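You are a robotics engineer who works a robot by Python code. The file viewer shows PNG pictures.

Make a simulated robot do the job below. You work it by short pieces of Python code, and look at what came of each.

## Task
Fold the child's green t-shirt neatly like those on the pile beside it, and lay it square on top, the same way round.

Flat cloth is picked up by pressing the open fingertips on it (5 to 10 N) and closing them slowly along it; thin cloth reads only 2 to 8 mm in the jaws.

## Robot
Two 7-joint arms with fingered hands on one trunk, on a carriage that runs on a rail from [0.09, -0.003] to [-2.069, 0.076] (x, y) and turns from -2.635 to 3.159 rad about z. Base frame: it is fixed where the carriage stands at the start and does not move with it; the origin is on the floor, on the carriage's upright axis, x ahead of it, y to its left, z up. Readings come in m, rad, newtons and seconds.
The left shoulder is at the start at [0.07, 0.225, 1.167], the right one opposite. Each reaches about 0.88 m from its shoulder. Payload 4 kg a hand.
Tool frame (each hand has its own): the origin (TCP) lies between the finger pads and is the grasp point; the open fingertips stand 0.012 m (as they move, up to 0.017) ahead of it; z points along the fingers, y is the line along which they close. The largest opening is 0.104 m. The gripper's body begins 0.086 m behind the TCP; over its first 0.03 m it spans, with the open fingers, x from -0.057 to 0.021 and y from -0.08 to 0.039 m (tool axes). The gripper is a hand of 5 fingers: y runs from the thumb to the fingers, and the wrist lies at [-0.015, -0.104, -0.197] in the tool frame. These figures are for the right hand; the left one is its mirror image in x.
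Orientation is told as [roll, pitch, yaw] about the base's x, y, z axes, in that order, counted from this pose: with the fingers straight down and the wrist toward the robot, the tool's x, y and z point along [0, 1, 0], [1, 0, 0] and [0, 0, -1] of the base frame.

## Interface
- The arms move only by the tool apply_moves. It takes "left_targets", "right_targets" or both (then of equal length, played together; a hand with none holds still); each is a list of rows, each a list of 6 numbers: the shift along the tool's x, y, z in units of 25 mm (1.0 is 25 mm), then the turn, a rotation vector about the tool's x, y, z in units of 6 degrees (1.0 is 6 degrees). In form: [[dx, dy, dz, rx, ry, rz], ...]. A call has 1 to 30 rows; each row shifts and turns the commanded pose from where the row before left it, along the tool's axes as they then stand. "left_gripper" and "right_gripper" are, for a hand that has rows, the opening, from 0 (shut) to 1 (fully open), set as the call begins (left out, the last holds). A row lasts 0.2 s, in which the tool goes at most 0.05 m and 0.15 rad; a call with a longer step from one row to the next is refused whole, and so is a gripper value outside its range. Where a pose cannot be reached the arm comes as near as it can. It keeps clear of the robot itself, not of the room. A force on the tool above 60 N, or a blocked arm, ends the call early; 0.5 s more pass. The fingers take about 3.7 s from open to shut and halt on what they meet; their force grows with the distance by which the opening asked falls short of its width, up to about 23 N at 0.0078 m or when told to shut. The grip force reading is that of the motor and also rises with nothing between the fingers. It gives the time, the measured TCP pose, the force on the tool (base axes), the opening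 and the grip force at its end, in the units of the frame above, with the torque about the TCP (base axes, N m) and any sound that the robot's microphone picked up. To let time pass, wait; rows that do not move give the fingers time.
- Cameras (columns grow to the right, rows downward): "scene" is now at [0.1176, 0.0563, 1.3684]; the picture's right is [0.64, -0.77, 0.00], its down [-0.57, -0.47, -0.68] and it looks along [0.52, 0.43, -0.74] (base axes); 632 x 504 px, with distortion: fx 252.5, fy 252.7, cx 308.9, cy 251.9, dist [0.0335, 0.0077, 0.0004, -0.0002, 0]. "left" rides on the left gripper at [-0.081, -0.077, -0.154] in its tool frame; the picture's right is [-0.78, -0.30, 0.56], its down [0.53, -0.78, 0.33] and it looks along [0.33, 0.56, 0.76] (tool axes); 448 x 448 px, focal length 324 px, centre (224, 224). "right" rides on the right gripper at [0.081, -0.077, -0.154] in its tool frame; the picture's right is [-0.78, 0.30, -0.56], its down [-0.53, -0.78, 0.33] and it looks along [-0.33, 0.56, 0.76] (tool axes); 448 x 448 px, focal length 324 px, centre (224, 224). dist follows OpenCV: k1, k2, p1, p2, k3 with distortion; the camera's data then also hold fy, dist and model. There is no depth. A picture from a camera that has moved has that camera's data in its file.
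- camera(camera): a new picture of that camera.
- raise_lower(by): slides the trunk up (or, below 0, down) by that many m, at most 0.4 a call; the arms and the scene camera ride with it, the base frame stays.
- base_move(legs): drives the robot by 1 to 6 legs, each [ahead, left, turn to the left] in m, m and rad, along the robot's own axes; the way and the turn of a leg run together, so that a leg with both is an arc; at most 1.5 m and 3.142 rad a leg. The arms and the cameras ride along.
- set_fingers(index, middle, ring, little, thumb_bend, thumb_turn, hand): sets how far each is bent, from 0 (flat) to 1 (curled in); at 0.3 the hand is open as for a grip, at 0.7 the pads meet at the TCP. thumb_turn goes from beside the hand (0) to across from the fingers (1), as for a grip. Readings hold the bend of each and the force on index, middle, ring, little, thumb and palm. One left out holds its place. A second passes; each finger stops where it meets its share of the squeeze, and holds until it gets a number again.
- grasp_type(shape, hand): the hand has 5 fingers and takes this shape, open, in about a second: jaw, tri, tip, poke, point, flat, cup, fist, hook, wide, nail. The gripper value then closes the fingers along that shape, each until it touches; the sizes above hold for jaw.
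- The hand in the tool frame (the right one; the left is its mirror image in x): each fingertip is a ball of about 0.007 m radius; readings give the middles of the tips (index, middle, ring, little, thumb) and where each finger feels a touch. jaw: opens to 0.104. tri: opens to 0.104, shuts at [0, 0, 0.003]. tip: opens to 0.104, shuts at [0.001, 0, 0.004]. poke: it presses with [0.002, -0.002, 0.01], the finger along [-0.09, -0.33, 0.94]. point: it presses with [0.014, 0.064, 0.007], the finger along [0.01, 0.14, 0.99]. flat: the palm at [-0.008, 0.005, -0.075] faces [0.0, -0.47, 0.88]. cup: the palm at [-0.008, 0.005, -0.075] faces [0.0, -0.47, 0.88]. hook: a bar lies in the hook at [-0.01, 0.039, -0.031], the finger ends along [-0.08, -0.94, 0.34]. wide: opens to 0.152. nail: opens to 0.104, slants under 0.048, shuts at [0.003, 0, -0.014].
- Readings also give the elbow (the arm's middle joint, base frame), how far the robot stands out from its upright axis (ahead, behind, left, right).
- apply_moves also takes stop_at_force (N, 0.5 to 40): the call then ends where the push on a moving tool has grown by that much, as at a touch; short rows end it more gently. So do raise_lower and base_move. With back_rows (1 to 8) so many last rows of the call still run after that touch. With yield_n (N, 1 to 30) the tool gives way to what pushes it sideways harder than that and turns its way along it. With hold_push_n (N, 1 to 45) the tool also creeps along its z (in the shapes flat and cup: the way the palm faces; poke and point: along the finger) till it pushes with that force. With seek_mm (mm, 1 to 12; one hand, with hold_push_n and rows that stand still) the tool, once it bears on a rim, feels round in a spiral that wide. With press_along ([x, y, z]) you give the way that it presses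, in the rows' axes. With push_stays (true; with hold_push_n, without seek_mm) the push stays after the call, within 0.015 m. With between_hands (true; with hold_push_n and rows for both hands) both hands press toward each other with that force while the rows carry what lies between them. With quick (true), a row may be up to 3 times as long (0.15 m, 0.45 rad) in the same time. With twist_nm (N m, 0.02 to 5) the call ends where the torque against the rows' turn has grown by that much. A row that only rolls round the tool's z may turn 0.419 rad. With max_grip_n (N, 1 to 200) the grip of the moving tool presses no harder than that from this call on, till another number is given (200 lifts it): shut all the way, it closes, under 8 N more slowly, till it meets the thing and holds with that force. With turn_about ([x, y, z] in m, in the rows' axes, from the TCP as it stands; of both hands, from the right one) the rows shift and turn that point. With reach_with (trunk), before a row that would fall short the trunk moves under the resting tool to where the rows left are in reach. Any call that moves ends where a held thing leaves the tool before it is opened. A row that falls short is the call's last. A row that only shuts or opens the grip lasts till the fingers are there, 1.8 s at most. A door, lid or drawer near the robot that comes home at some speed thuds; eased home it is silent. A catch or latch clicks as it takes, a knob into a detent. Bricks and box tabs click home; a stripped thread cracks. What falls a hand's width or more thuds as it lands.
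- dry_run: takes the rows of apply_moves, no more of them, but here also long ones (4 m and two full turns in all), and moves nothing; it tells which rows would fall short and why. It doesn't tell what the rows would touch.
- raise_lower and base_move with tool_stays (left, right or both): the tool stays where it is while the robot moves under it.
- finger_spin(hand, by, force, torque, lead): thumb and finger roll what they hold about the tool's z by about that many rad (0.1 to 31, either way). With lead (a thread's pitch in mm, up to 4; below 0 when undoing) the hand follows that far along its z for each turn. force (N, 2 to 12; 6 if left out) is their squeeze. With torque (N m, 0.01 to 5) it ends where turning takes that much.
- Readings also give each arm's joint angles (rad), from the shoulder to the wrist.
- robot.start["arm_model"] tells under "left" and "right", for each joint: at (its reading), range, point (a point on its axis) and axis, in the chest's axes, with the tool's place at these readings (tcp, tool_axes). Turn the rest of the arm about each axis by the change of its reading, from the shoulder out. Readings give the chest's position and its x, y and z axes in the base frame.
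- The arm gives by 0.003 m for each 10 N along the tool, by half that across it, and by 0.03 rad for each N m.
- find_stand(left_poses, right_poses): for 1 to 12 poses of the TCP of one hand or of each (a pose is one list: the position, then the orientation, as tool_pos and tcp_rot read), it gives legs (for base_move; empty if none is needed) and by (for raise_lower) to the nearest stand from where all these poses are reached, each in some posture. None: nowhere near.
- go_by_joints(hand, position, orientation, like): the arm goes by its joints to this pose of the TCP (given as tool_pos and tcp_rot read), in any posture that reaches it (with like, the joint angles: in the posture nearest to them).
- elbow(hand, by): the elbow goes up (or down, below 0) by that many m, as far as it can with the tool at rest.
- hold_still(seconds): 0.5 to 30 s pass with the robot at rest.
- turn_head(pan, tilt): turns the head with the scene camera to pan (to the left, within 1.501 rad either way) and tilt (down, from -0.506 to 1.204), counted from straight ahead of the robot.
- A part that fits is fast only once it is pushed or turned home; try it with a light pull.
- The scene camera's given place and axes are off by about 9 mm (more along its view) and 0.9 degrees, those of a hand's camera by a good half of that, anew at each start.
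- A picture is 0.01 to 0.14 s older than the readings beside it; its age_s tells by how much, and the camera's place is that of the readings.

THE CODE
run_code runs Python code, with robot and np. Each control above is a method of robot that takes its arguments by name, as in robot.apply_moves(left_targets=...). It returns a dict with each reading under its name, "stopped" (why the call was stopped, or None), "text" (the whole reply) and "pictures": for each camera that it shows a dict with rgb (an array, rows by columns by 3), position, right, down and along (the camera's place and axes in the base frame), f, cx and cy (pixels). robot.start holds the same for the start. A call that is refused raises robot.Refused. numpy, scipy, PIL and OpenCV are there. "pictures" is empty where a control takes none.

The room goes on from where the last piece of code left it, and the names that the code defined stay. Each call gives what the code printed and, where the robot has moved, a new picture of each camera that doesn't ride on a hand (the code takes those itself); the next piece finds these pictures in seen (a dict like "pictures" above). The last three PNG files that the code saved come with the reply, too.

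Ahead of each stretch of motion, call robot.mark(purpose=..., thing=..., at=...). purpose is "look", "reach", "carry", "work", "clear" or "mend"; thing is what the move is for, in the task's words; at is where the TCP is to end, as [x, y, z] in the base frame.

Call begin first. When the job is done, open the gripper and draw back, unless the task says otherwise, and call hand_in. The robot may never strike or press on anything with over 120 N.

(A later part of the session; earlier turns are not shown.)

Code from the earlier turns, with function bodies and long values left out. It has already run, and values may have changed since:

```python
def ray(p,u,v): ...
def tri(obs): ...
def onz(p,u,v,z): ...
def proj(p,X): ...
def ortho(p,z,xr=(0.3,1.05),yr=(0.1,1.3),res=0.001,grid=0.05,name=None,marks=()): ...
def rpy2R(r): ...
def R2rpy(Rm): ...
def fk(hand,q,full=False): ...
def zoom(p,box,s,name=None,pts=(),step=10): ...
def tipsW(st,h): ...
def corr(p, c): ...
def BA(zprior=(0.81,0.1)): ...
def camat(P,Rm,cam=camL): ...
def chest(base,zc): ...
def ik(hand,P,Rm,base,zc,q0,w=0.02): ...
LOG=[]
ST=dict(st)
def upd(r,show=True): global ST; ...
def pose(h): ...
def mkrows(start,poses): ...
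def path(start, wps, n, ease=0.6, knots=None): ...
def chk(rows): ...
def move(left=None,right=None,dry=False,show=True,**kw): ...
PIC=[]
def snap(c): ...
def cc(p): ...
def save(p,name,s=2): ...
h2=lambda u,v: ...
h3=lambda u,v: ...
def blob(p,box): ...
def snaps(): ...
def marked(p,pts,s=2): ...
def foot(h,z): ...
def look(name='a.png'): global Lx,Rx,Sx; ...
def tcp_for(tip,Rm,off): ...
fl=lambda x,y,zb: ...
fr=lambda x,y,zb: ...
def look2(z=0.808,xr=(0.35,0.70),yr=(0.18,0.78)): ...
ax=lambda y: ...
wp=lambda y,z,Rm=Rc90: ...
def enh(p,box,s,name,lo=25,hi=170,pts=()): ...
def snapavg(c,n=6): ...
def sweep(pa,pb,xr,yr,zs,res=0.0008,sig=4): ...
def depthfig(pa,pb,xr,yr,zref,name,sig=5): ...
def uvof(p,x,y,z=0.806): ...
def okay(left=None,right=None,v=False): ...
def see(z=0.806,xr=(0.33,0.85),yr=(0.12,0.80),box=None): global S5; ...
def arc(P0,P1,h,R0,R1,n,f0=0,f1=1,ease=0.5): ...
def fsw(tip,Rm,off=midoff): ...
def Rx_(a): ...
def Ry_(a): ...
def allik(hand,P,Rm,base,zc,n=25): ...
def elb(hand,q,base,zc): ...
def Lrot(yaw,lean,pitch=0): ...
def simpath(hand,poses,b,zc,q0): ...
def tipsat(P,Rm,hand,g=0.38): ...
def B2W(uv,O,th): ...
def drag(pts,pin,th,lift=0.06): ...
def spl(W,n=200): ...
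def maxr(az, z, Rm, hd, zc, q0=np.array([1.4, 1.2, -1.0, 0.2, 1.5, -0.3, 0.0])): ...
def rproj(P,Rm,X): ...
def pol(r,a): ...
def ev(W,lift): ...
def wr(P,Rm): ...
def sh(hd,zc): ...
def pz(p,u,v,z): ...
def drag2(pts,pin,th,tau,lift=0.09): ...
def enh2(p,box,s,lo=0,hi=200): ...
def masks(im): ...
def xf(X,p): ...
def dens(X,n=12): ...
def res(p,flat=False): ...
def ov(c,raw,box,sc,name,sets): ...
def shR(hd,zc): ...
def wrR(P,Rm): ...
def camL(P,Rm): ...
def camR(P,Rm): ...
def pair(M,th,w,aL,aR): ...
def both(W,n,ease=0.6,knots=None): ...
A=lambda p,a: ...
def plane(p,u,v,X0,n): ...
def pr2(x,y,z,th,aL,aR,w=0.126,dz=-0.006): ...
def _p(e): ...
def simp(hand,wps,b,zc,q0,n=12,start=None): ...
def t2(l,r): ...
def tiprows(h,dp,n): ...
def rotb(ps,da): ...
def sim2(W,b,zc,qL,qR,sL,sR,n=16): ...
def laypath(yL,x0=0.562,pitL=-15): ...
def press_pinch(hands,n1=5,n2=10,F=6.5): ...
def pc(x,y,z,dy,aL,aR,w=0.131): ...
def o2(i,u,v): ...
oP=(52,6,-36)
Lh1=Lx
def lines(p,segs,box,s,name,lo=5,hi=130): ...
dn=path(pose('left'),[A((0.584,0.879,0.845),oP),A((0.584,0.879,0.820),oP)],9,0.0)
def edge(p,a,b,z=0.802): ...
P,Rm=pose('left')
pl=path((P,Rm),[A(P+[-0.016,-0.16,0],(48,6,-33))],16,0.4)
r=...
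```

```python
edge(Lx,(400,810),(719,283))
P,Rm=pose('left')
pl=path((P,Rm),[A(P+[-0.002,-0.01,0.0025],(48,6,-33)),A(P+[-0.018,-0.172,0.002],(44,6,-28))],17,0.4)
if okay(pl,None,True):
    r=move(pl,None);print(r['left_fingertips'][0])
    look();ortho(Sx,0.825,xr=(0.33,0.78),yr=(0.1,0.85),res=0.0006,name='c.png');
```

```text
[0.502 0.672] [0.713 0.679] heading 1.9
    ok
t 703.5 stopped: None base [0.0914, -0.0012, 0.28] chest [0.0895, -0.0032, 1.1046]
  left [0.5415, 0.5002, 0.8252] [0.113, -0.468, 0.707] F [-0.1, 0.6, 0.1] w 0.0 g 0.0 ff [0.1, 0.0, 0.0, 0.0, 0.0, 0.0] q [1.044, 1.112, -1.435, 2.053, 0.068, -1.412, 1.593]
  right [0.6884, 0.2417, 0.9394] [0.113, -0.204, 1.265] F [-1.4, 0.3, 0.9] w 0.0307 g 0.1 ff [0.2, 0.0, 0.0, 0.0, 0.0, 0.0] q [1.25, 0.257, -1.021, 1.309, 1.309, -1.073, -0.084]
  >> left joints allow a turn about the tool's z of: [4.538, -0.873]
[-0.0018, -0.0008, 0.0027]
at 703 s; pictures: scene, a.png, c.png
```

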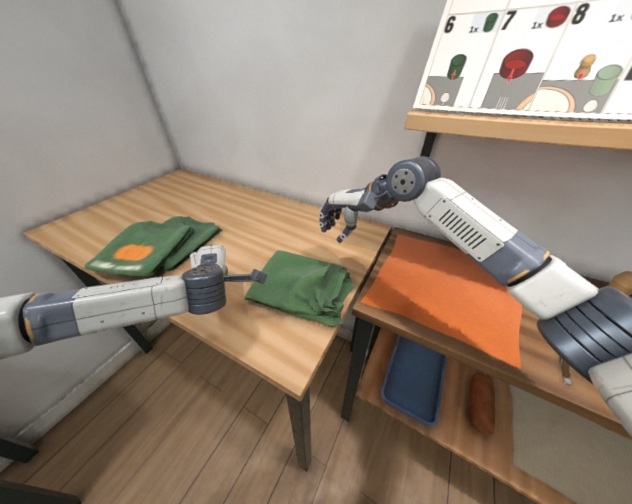

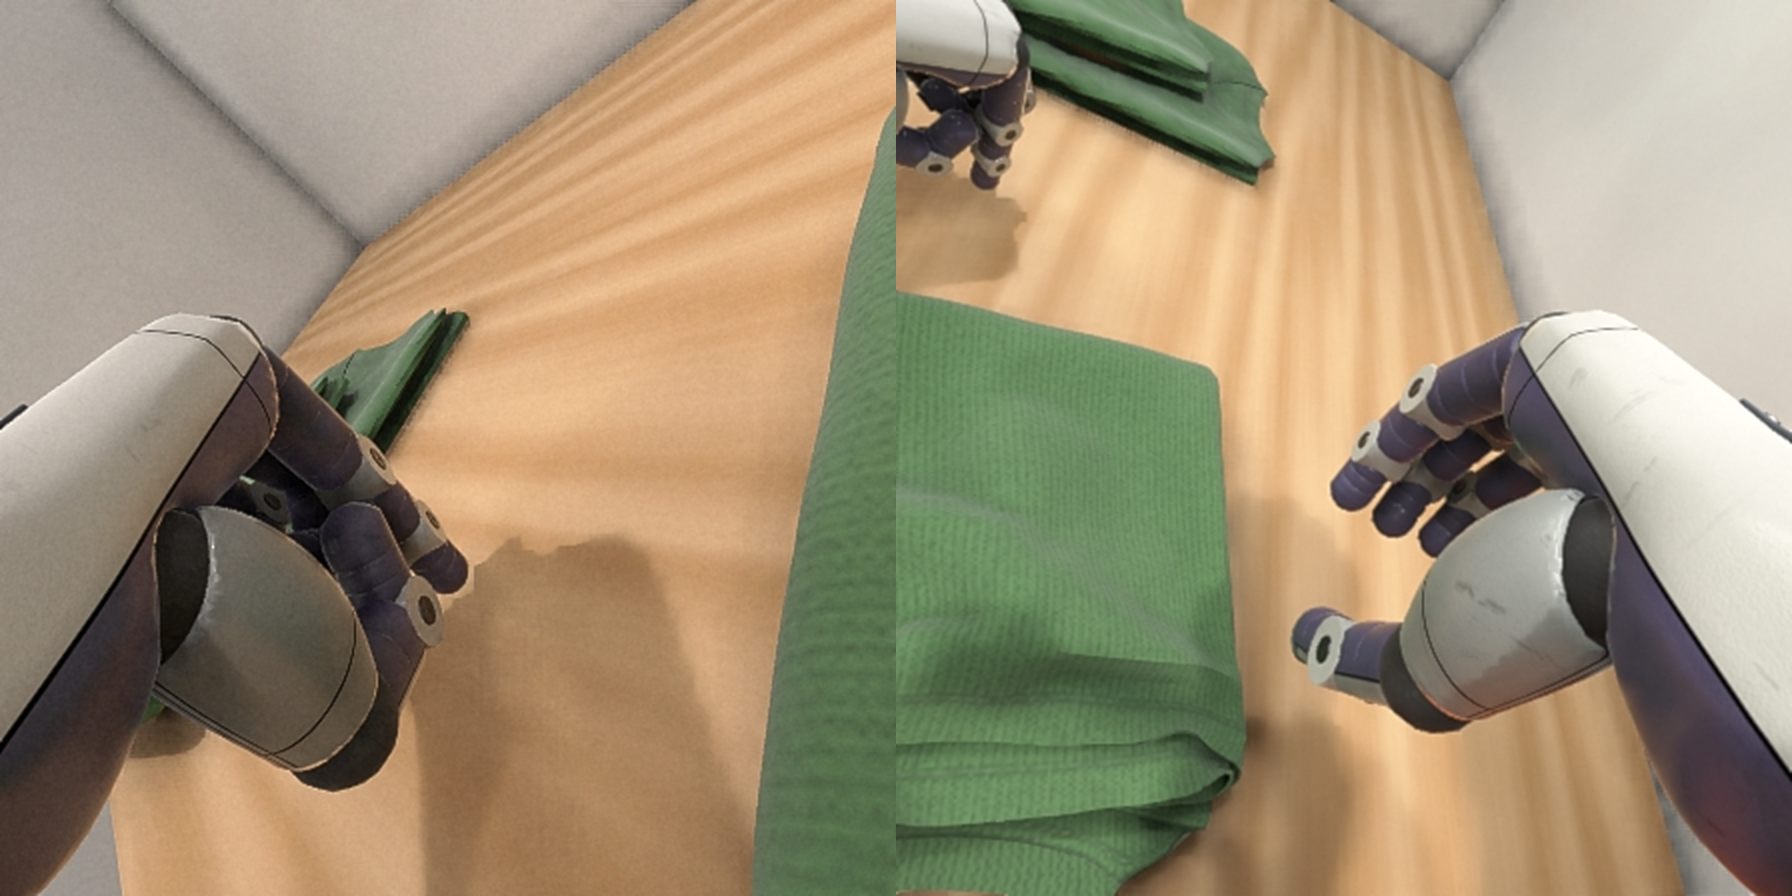

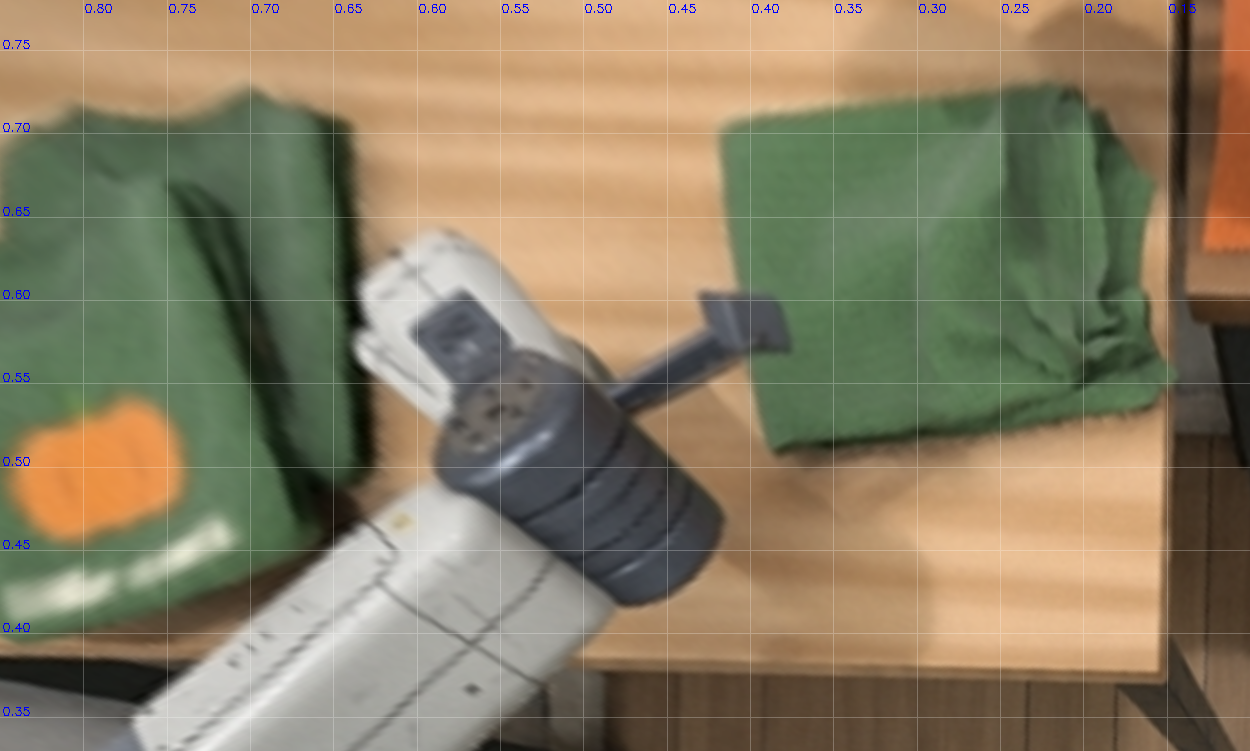

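```python
edge(Rx,(1040-896,97),(1255-896,185));edge(Lx,(390,450),(469,318))
oP=(48,6,-30)
pl=path(pose('left'),[A((0.555,0.57,0.85),oP),A((0.574,0.655,0.853),oP),A((0.576,0.666,0.838),oP)],10,0.6)
if okay(pl,None,True):
    robot.mark(purpose='mend',thing="pile of folded t-shirts, slid within reach of both hands",at=[0.56,0.51,0.829])
    move(pl,None,show=False);look()
```

```text
[0.551 0.642] [0.716 0.664] heading 7.5
[0.612 0.658] [0.713 0.665] heading 4.0
    ok
at 706 s; pictures: scene, a.png
```

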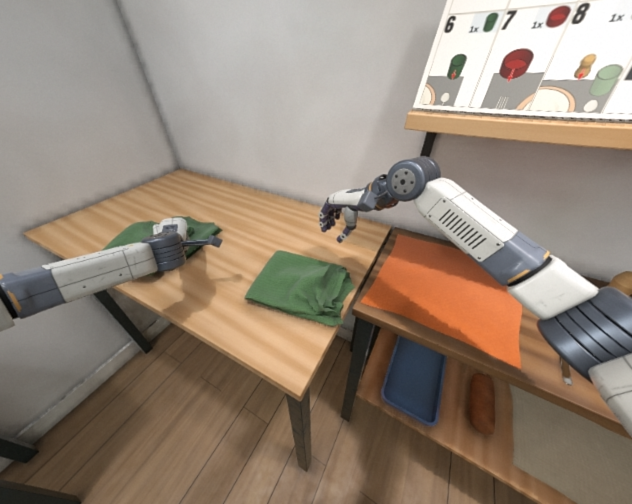

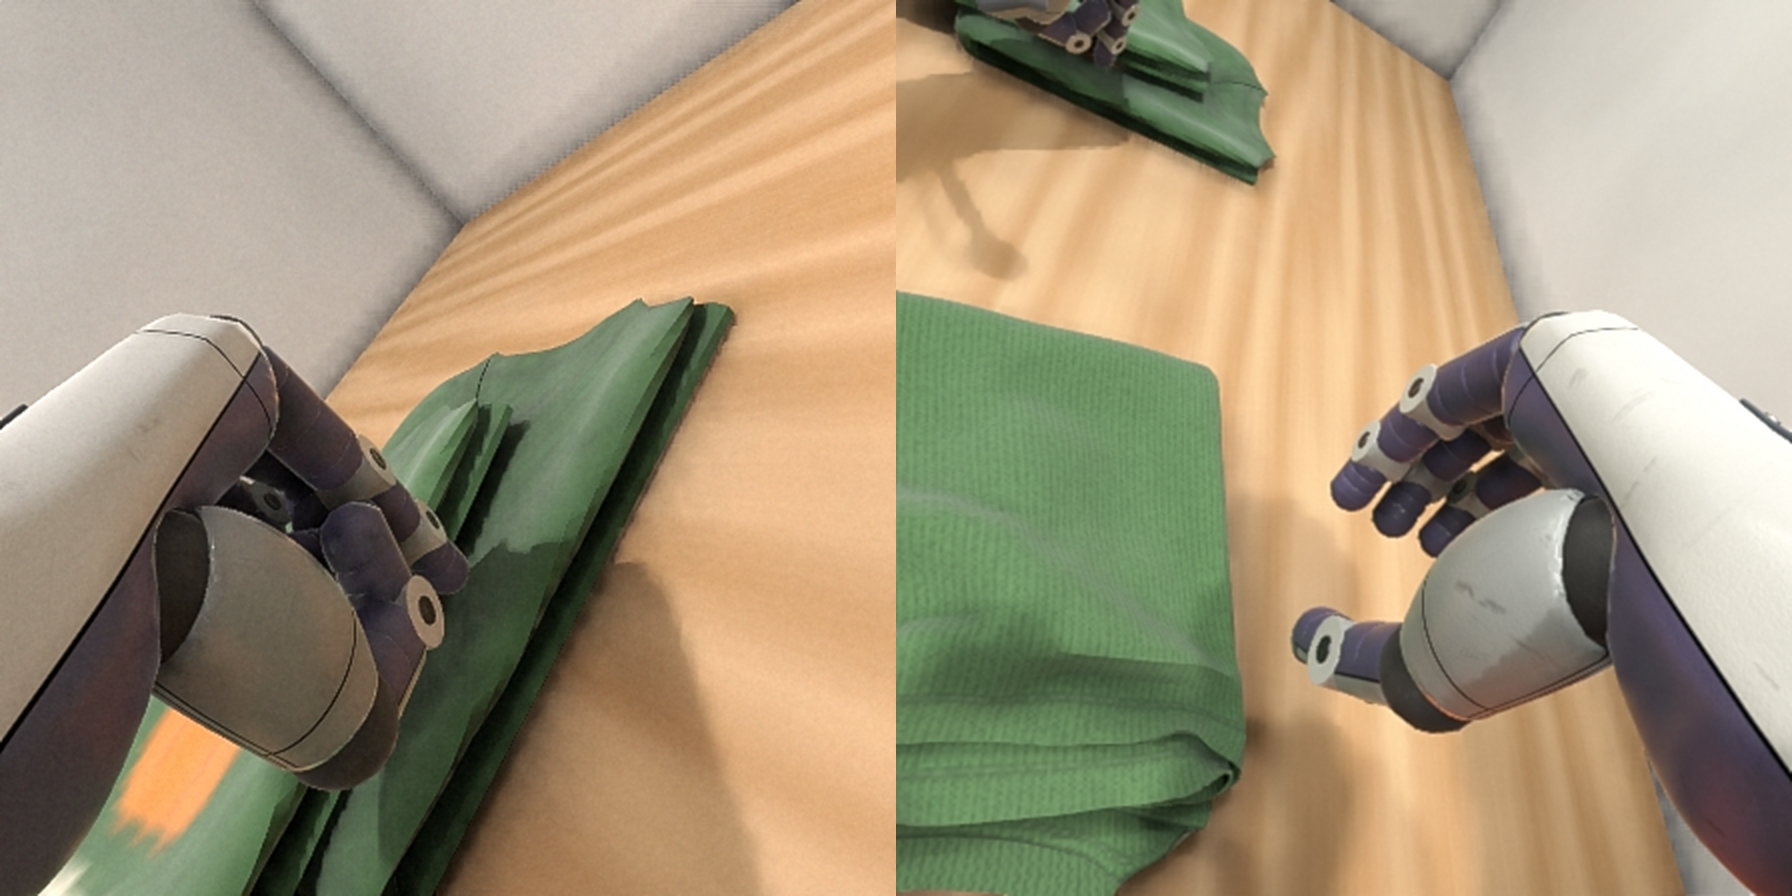

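```python
edge(Lx,(437,893),(735,318))
dn=path(pose('left'),[A((0.577,0.673,0.834),oP),A((0.577,0.674,0.820),oP)],7,0.0)
r=move(dn,None,stop_at_force=3.0);print(r['left_fingertips'][0])
P,Rm=pose('left')
if abs(P[2]-0.829)<0.004:
    pl=[(P,Rm)]*2+path((P,Rm),[A(P+[-0.022,-0.165,0],(46,6,-29))],16,0.4)
    r=move(pl,None,hold_push_n=3.5);print(r['left_fingertips'][0])
look();ortho(Sx,0.825,xr=(0.33,0.78),yr=(0.1,0.85),res=0.0006,name='c.png');
```

```text
[0.507 0.647] [0.708 0.656] heading 2.4
t 707.9 stopped: stopped in row 7 (left hand): the force on the tool changed by as much as was asked; the commanded pose now lies on the row's line, as far along as the tool got base [0.0914, -0.0012, 0.28] chest [0.0894, -0.0036, 1.1044]
  left [0.5769, 0.6733, 0.8302] [0.122, -0.522, 0.775] F [-0.1, 0.3, 0.5] w 0.0 g 0.0 ff [0.4, 0.0, 0.1, 0.0, 0.0, 0.1] q [1.103, 1.164, -1.415, 1.59, 0.11, -0.981, 1.524]
  right [0.6883, 0.2414, 0.9394] [0.113, -0.206, 1.264] F [-1.2, 0.3, 0.8] w 0.0307 g 0.0 ff [0.0, 0.0, 0.0, 0.0, 0.0, 0.0] q [1.25, 0.257, -1.019, 1.309, 1.311, -1.073, -0.084]
  >> left joints allow a turn about the tool's z of: [0.698, -2.618]
  >> stopped in row 7 (left hand): the force on the tool changed by as much as was asked; the commanded pose now lies on the row's line, as far along as the tool got
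[-0.0027, -0.0015, 0.0025]
t 712.0 stopped: None base [0.0914, -0.0012, 0.28] chest [0.0897, -0.003, 1.1043]
  left [0.5552, 0.5108, 0.8205] [0.126, -0.504, 0.749] F [0.1, 0.4, 0.0] w 0.0 g 0.0 ff [0.1, 0.0, 0.0, 0.0, 0.1, 0.0] q [1.0, 1.059, -1.389, 1.984, 0.016, -1.443, 1.592]
  right [0.6886, 0.2419, 0.9393] [0.113, -0.204, 1.264] F [-1.3, 0.7, 0.6] w 0.0307 g 0.1 ff [0.0, 0.1, 0.0, 0.1, 0.0, 0.0] q [1.25, 0.257, -1.019, 1.309, 1.311, -1.075, -0.082]
  >> left joints allow a turn about the tool's z of: [4.538, -0.873]
[-0.0036, -0.0043, 0.0014]
at 712 s; pictures: scene, a.png, c.png
```

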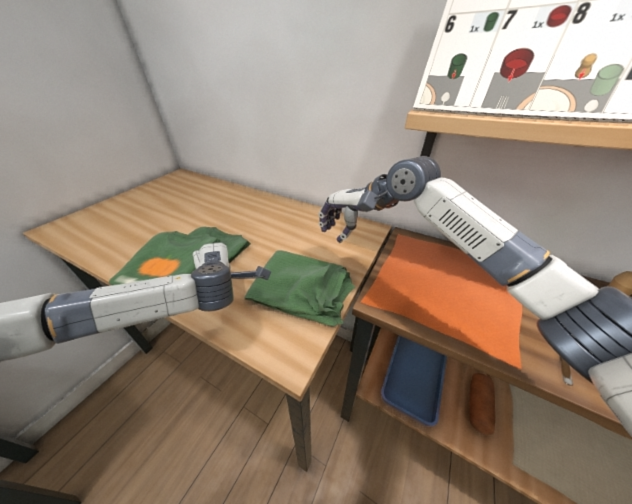

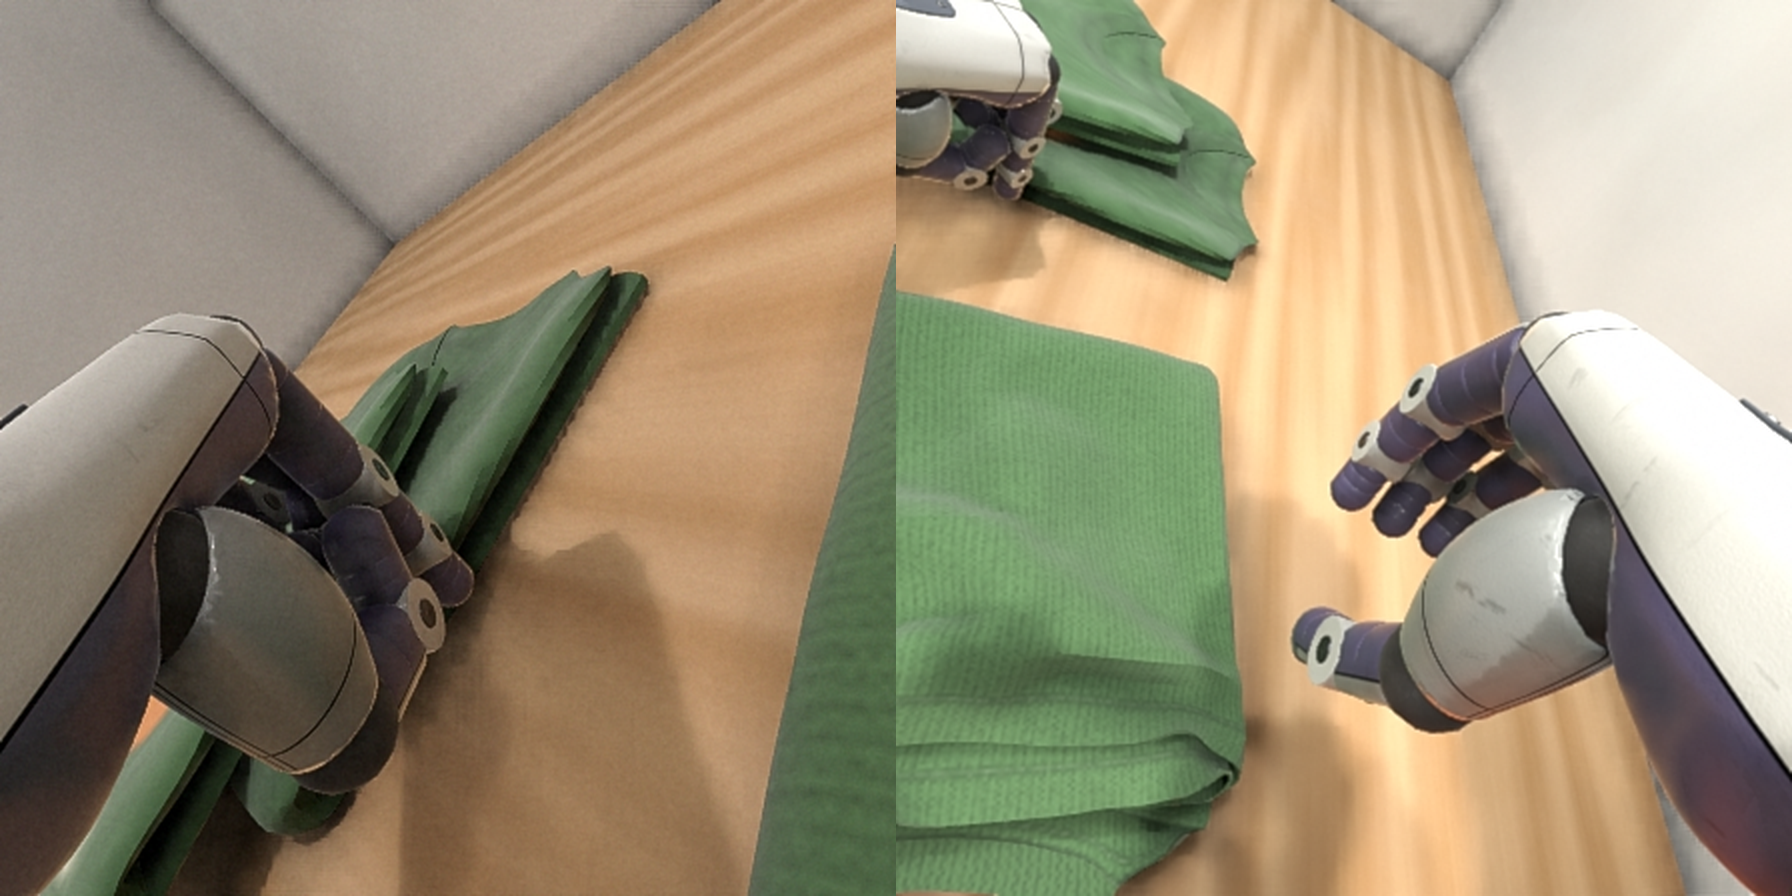

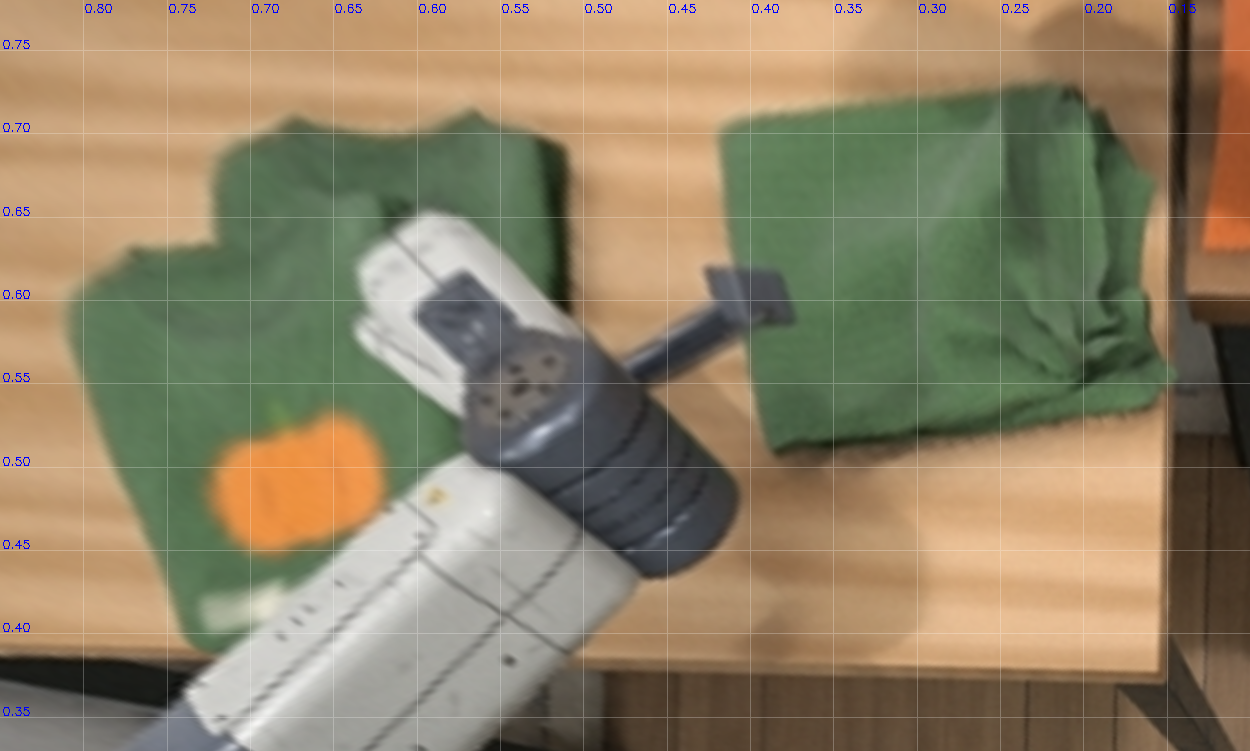

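```python
edge(Lx,(345,822),(649,285));edge(Rx,(1040-896,205),(1228-896,280))
pl=path(pose('left'),[A((0.535,0.51,0.875),(44,4,-22)),A((0.47,0.62,0.915),(40,0,-8))],9,0.6)
if okay(pl,None,True):
    robot.mark(purpose='mend',thing="top shirt of the pile, squared on the lower one",at=[0.435,0.715,0.832])
    move(pl,None,show=False)
    r=robot.grasp_type(shape='jaw',hand='left');LOG.append(r);upd(r,False)
    pl=path(pose('left'),[A((0.43,0.72,0.895),(39,0,0))],7,0.6)
    if okay(pl,None,True): move(pl,None,left_gripper=1.0)
    look();ortho(Sx,0.836,xr=(0.33,0.78),yr=(0.1,0.85),res=0.0006,name='c.png');
    print(ST['left_fingertips'])
```

```text
[0.483 0.521] [0.693 0.526] heading 1.4
[0.574 0.527] [0.698 0.529] heading 0.9
    ok
    ok
t 717.3 stopped: None base [0.0914, -0.0012, 0.28] chest [0.0896, -0.0032, 1.1045]
  left [0.43, 0.7205, 0.8958] [0.007, -0.002, 0.682] F [0.0, 0.2, 0.0] w 0.0983 g 0.0 ff [0.0, 0.0, 0.0, 0.1, 0.0, 0.0] q [1.112, 1.517, -1.121, 1.559, 1.23, -0.986, 0.531]
  right [0.6885, 0.2417, 0.9392] [0.113, -0.204, 1.264] F [-1.4, 0.5, 0.8] w 0.0307 g 0.1 ff [0.0, 0.1, 0.1, 0.1, 0.0, 0.0] q [1.25, 0.257, -1.019, 1.309, 1.309, -1.073, -0.084]
  >> left joints allow a turn about the tool's z of: [1.745, -2.618]
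[[-0.0055, 0.0538, 0.0041], [0.0108, 0.0588, 0.0036], [0.0279, 0.0603, 0.0003], [0.0433, 0.0576, -0.0193], [-0.0006, -0.0598, 0.0014]]
at 717 s; pictures: scene, a.png, c.png
```

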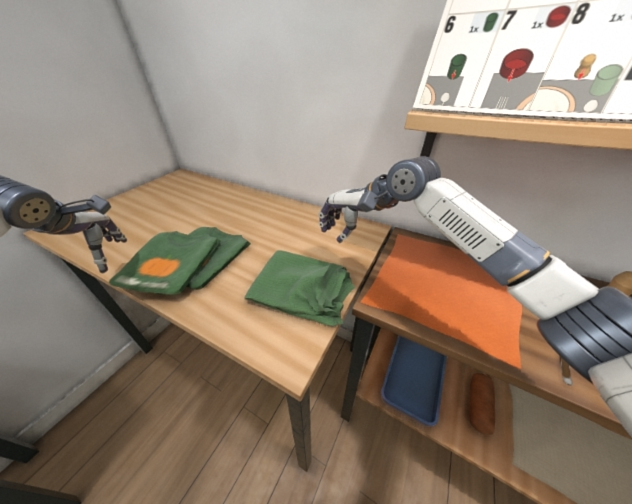

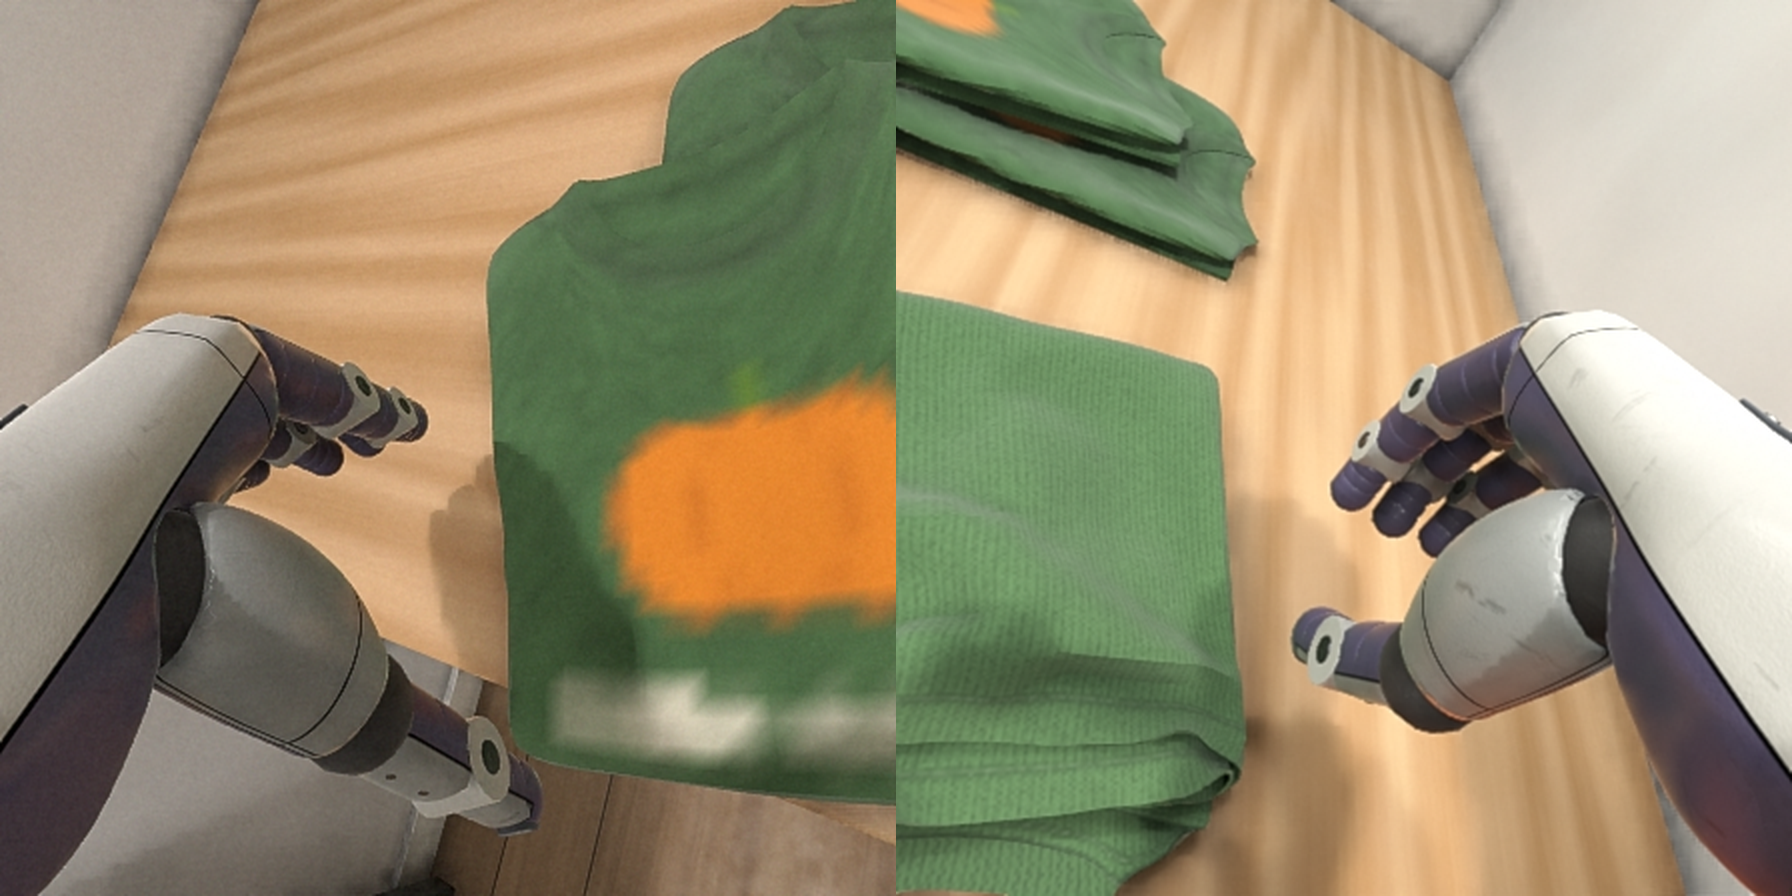

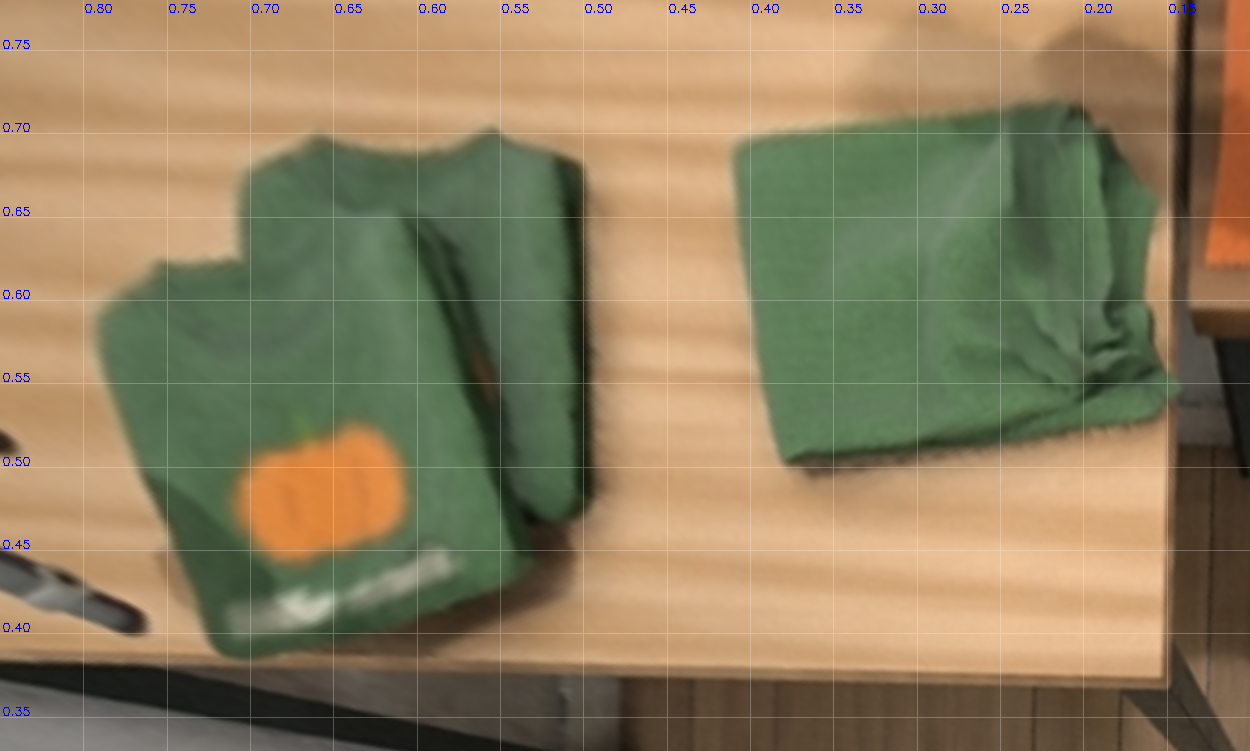

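```python
print('top Lneck',t2((578,181),(1165,40)));print('low Lneck',t2((793,6),(1255,158)))
for n,u,v,z in [('tl1',490,290,0.832),('tl2',503,550,0.832),('tl3',510,735,0.832),('tn1',545,767,0.83),('tn2',893,805,0.83),('tneck',578,181,0.828),('ll1',663,160,0.813),('ll2',672,92,0.813),('lneck',793,6,0.809)]:
    print(n,np.round(pz(Lx,u/2,v/2,z),3))
for n,u,v,z in [('lRneck',1257,243,0.809),('lLneck',1255,158,0.809),('tLneck',1165,40,0.828),('tRfar',1182,163,0.821),('lRfar',1228,280,0.802)]:
    print(n,np.round(pz(Rx,(u-896)/2,v/2,z),3))
```

```text
top Lneck (array([0.6178, 0.7529, 0.8325]), [np.float64(0.0016345351956745064), np.float64(0.0016345351956746025)])
low Lneck (array([0.7083, 0.6789, 0.8134]), [np.float64(0.002446447230437992), np.float64(0.0024464472304380016)])
tl1 [0.563 0.785 0.832]
tl2 [0.445 0.744 0.832]
tl3 [0.382 0.723 0.832]
tn1 [0.376 0.708 0.83 ]
tn2 [0.401 0.614 0.83 ]
tneck [0.62  0.755 0.828]
ll1 [0.636 0.722 0.813]
ll2 [0.674 0.725 0.813]
lneck [0.71  0.679 0.809]
lRneck [0.716 0.575 0.809]
lLneck [0.712 0.692 0.809]
tLneck [0.619 0.767 0.828]
tRfar [0.65  0.612 0.821]
lRfar [0.698 0.529 0.802]
at 717 s; pictures: none, as the robot has not moved
```

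```python
pl=path(pose('left'),[A((0.406,0.731,0.865),(40.5,0,0)),A((0.405,0.7315,0.8325),(40.5,0,0))],8,0.6)
c0=np.array([0.4213,0.7233]);c1=np.array([0.510,0.704])
def sq(f): return A((*(c0+(c1-c0)*f),0.8325),(40.5-16*f,0,0))
p2=path(pl[-1],[sq(0),sq(0.4),sq(0.8)],14,0.4)
if okay(pl+p2,None,True):
    move(pl+p2,None)
    look();ortho(Sx,0.836,xr=(0.33,0.78),yr=(0.1,0.85),res=0.0006,name='c.png');
    print(ST['left_fingertips'])
```

```text
ok
t 722.2 stopped: None base [0.0914, -0.0012, 0.28] chest [0.0895, -0.0032, 1.1047]
  left [0.4929, 0.7075, 0.8332] [-0.004, 0.002, 0.482] F [-0.5, 1.1, 0.5] w 0.0991 g 0.1 ff [1.1, 0.0, 0.0, 0.0, 1.1, 0.1] q [1.145, 1.333, -1.255, 1.363, 1.319, -0.829, 0.297]
  right [0.6884, 0.2418, 0.9393] [0.113, -0.204, 1.265] F [-1.3, 0.4, 0.8] w 0.0307 g 0.1 ff [0.1, 0.0, 0.1, 0.0, 0.0, 0.1] q [1.25, 0.257, -1.021, 1.309, 1.309, -1.073, -0.084]
  >> left joints allow a turn about the tool's z of: [1.222, -2.269]
[[-0.0062, 0.0564, 0.0045], [0.0108, 0.0588, 0.0036], [0.0279, 0.0603, 0.0003], [0.0433, 0.0576, -0.0193], [0.0, -0.0607, 0.001]]
at 722 s; pictures: scene, a.png, c.png
```

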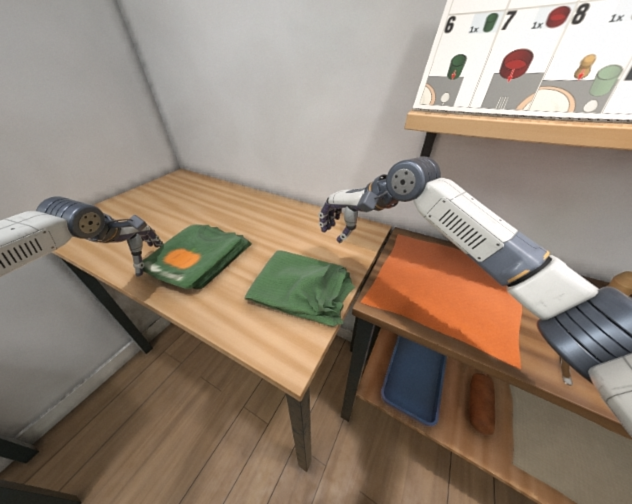

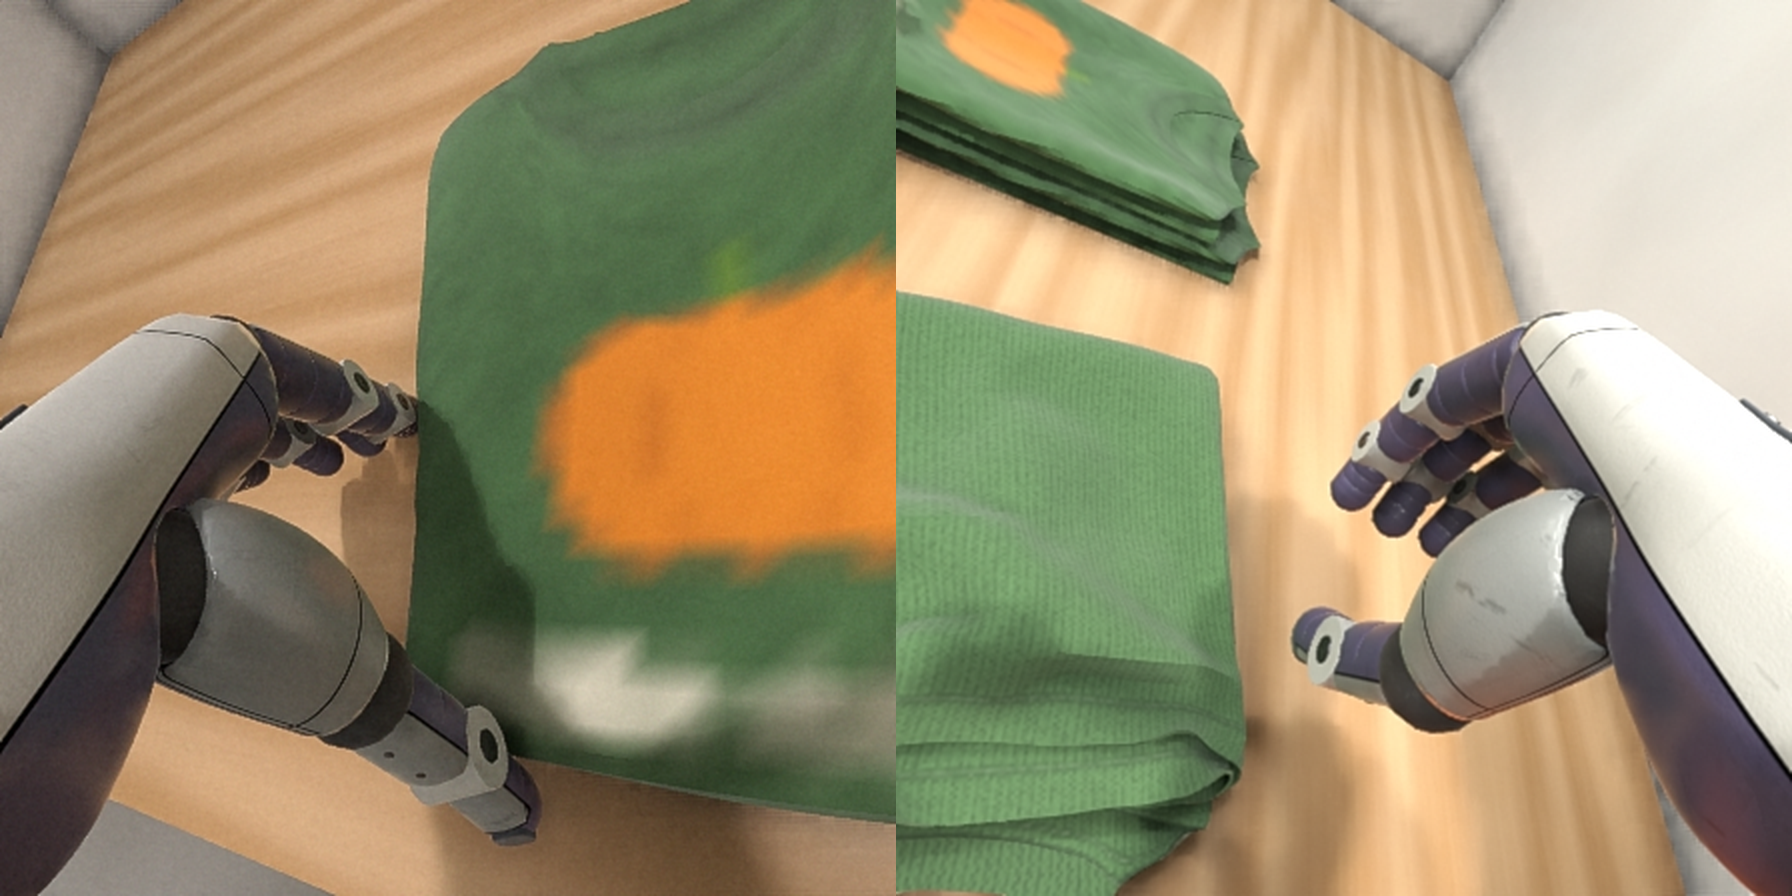

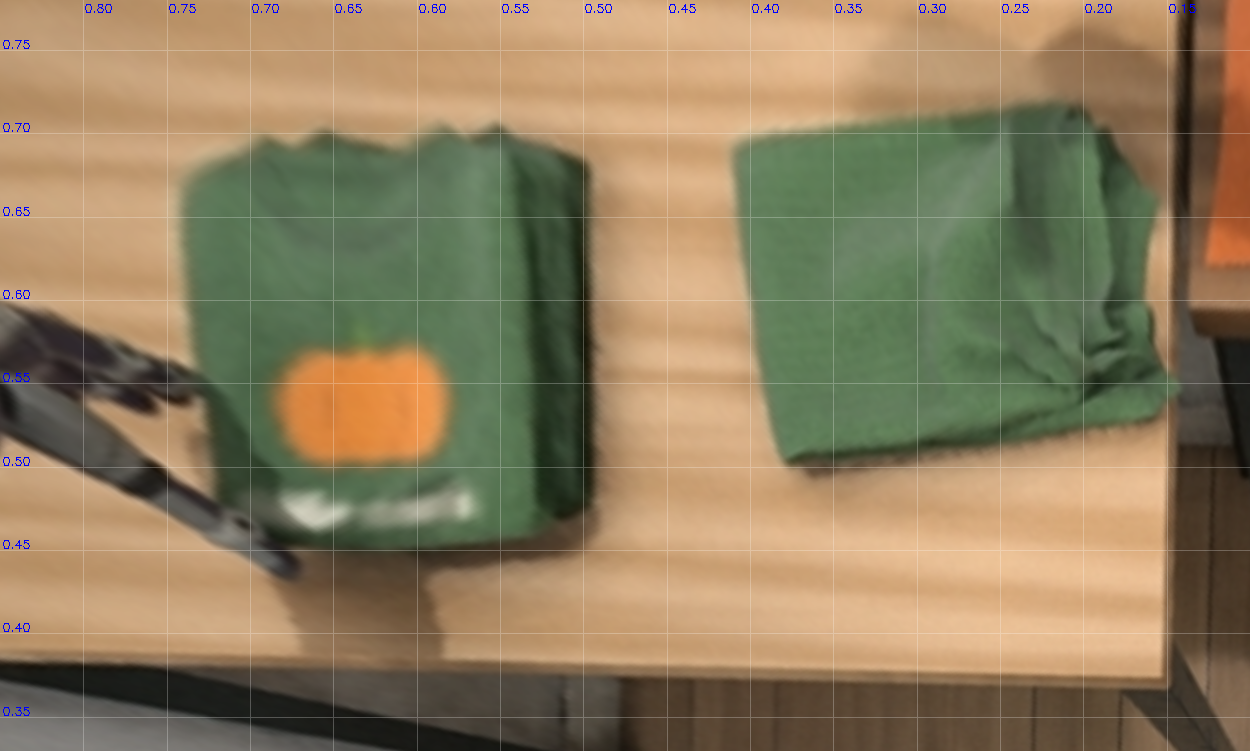

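```python
enh(Rx,(100,30,200,150),10,'b.png',lo=10,hi=170)
print('top Lneck',t2((548,45),(1242,124)))
for n,u,v,z in [('lRneck',1259,247,0.811),('lLneck',1258,163,0.811),('tLneck',1242,124,0.830),('tRneck',1246,205,0.830),('tRfar',1215,247,0.822),('lRfar',1231,284,0.803),('tR mid',900,108,0.822),('lR mid',900,148,0.803)]:
    print(n,np.round(pz(Rx,(u-896)/2,v/2,z),3))
for n,u,v,z in [('tl1',428,200,0.832),('tl3',406,640,0.832),('tn1',530,760,0.83),('tn2',893,822,0.83)]:
    print(n,np.round(pz(Lx,u/2,v/2,z),3))
```

```text
top Lneck (array([0.6895, 0.6867, 0.8323]), [np.float64(0.0004703564551995746), np.float64(0.0004703564551995816)])
lRneck [0.717 0.569 0.811]
lLneck [0.714 0.683 0.811]
tLneck [0.691 0.693 0.83 ]
tRneck [0.697 0.582 0.83 ]
tRfar [0.68  0.531 0.822]
lRfar [0.7   0.525 0.803]
tR mid [0.497 0.534 0.822]
lR mid [0.5   0.526 0.803]
tl1 [0.636 0.735 0.832]
tl3 [0.472 0.721 0.832]
tn1 [0.446 0.68  0.83 ]
tn2 [0.446 0.606 0.83 ]
at 722 s; pictures: b.png
```

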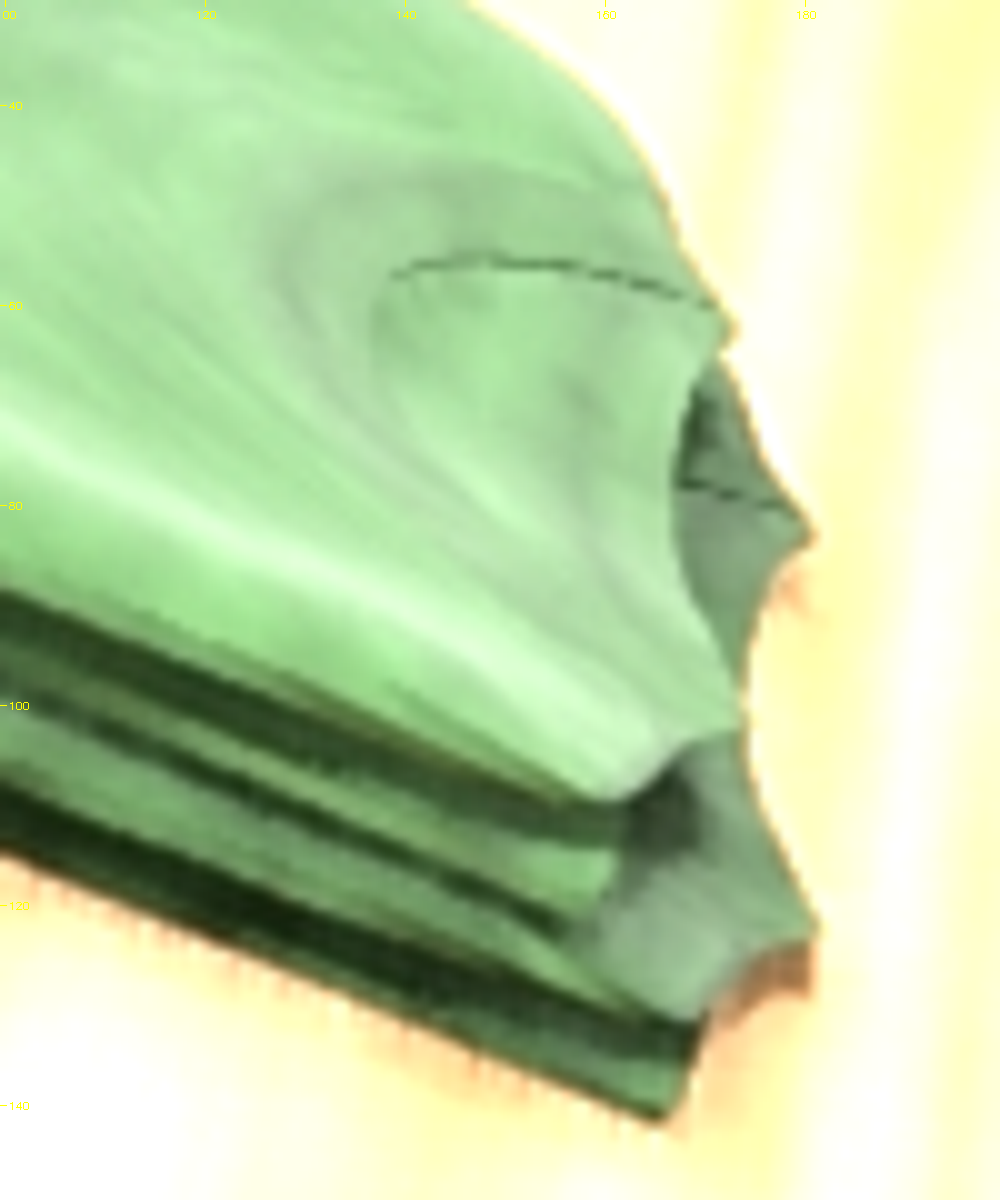

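```python
P,Rm=pose('left')
e=A((P[0]+0.023,P[1]-0.0095,0.8325),(27.5,0,0))
pl=path((P,Rm),[e],6,0.6)
p2=path(e,[A(e[0]+[-0.012,0.008,0.004],(27.5,0,0)),A(e[0]+[-0.016,0.008,0.05],(29,0,0)),A((0.49,0.66,0.915),(36,0,-4))],9,0.6)
if okay(pl+p2,None,True):
    move(pl+[e]+p2,None)
    look();ortho(Sx,0.836,xr=(0.33,0.78),yr=(0.1,0.85),res=0.0006,name='c.png');enh(Rx,(0,0,220,160),6,'b.png',lo=10,hi=170)
```

```text
ok
t 725.9 stopped: None base [0.0914, -0.0012, 0.28] chest [0.0895, -0.0034, 1.1047]
  left [0.4892, 0.6596, 0.9148] [0.002, -0.077, 0.627] F [-0.1, 0.4, 0.1] w 0.0965 g 0.1 ff [0.1, 0.1, 0.0, 0.1, 0.0, 0.0] q [1.216, 1.422, -1.175, 1.684, 1.079, -1.037, 0.707]
  right [0.6884, 0.2416, 0.9394] [0.113, -0.204, 1.265] F [-1.3, 0.3, 0.7] w 0.0307 g 0.1 ff [0.1, 0.0, 0.1, 0.0, 0.1, 0.0] q [1.25, 0.257, -1.019, 1.309, 1.311, -1.073, -0.084]
  >> left joints allow a turn about the tool's z of: [2.269, -2.793]
at 727 s; pictures: scene, a.png, c.png, b.png
```

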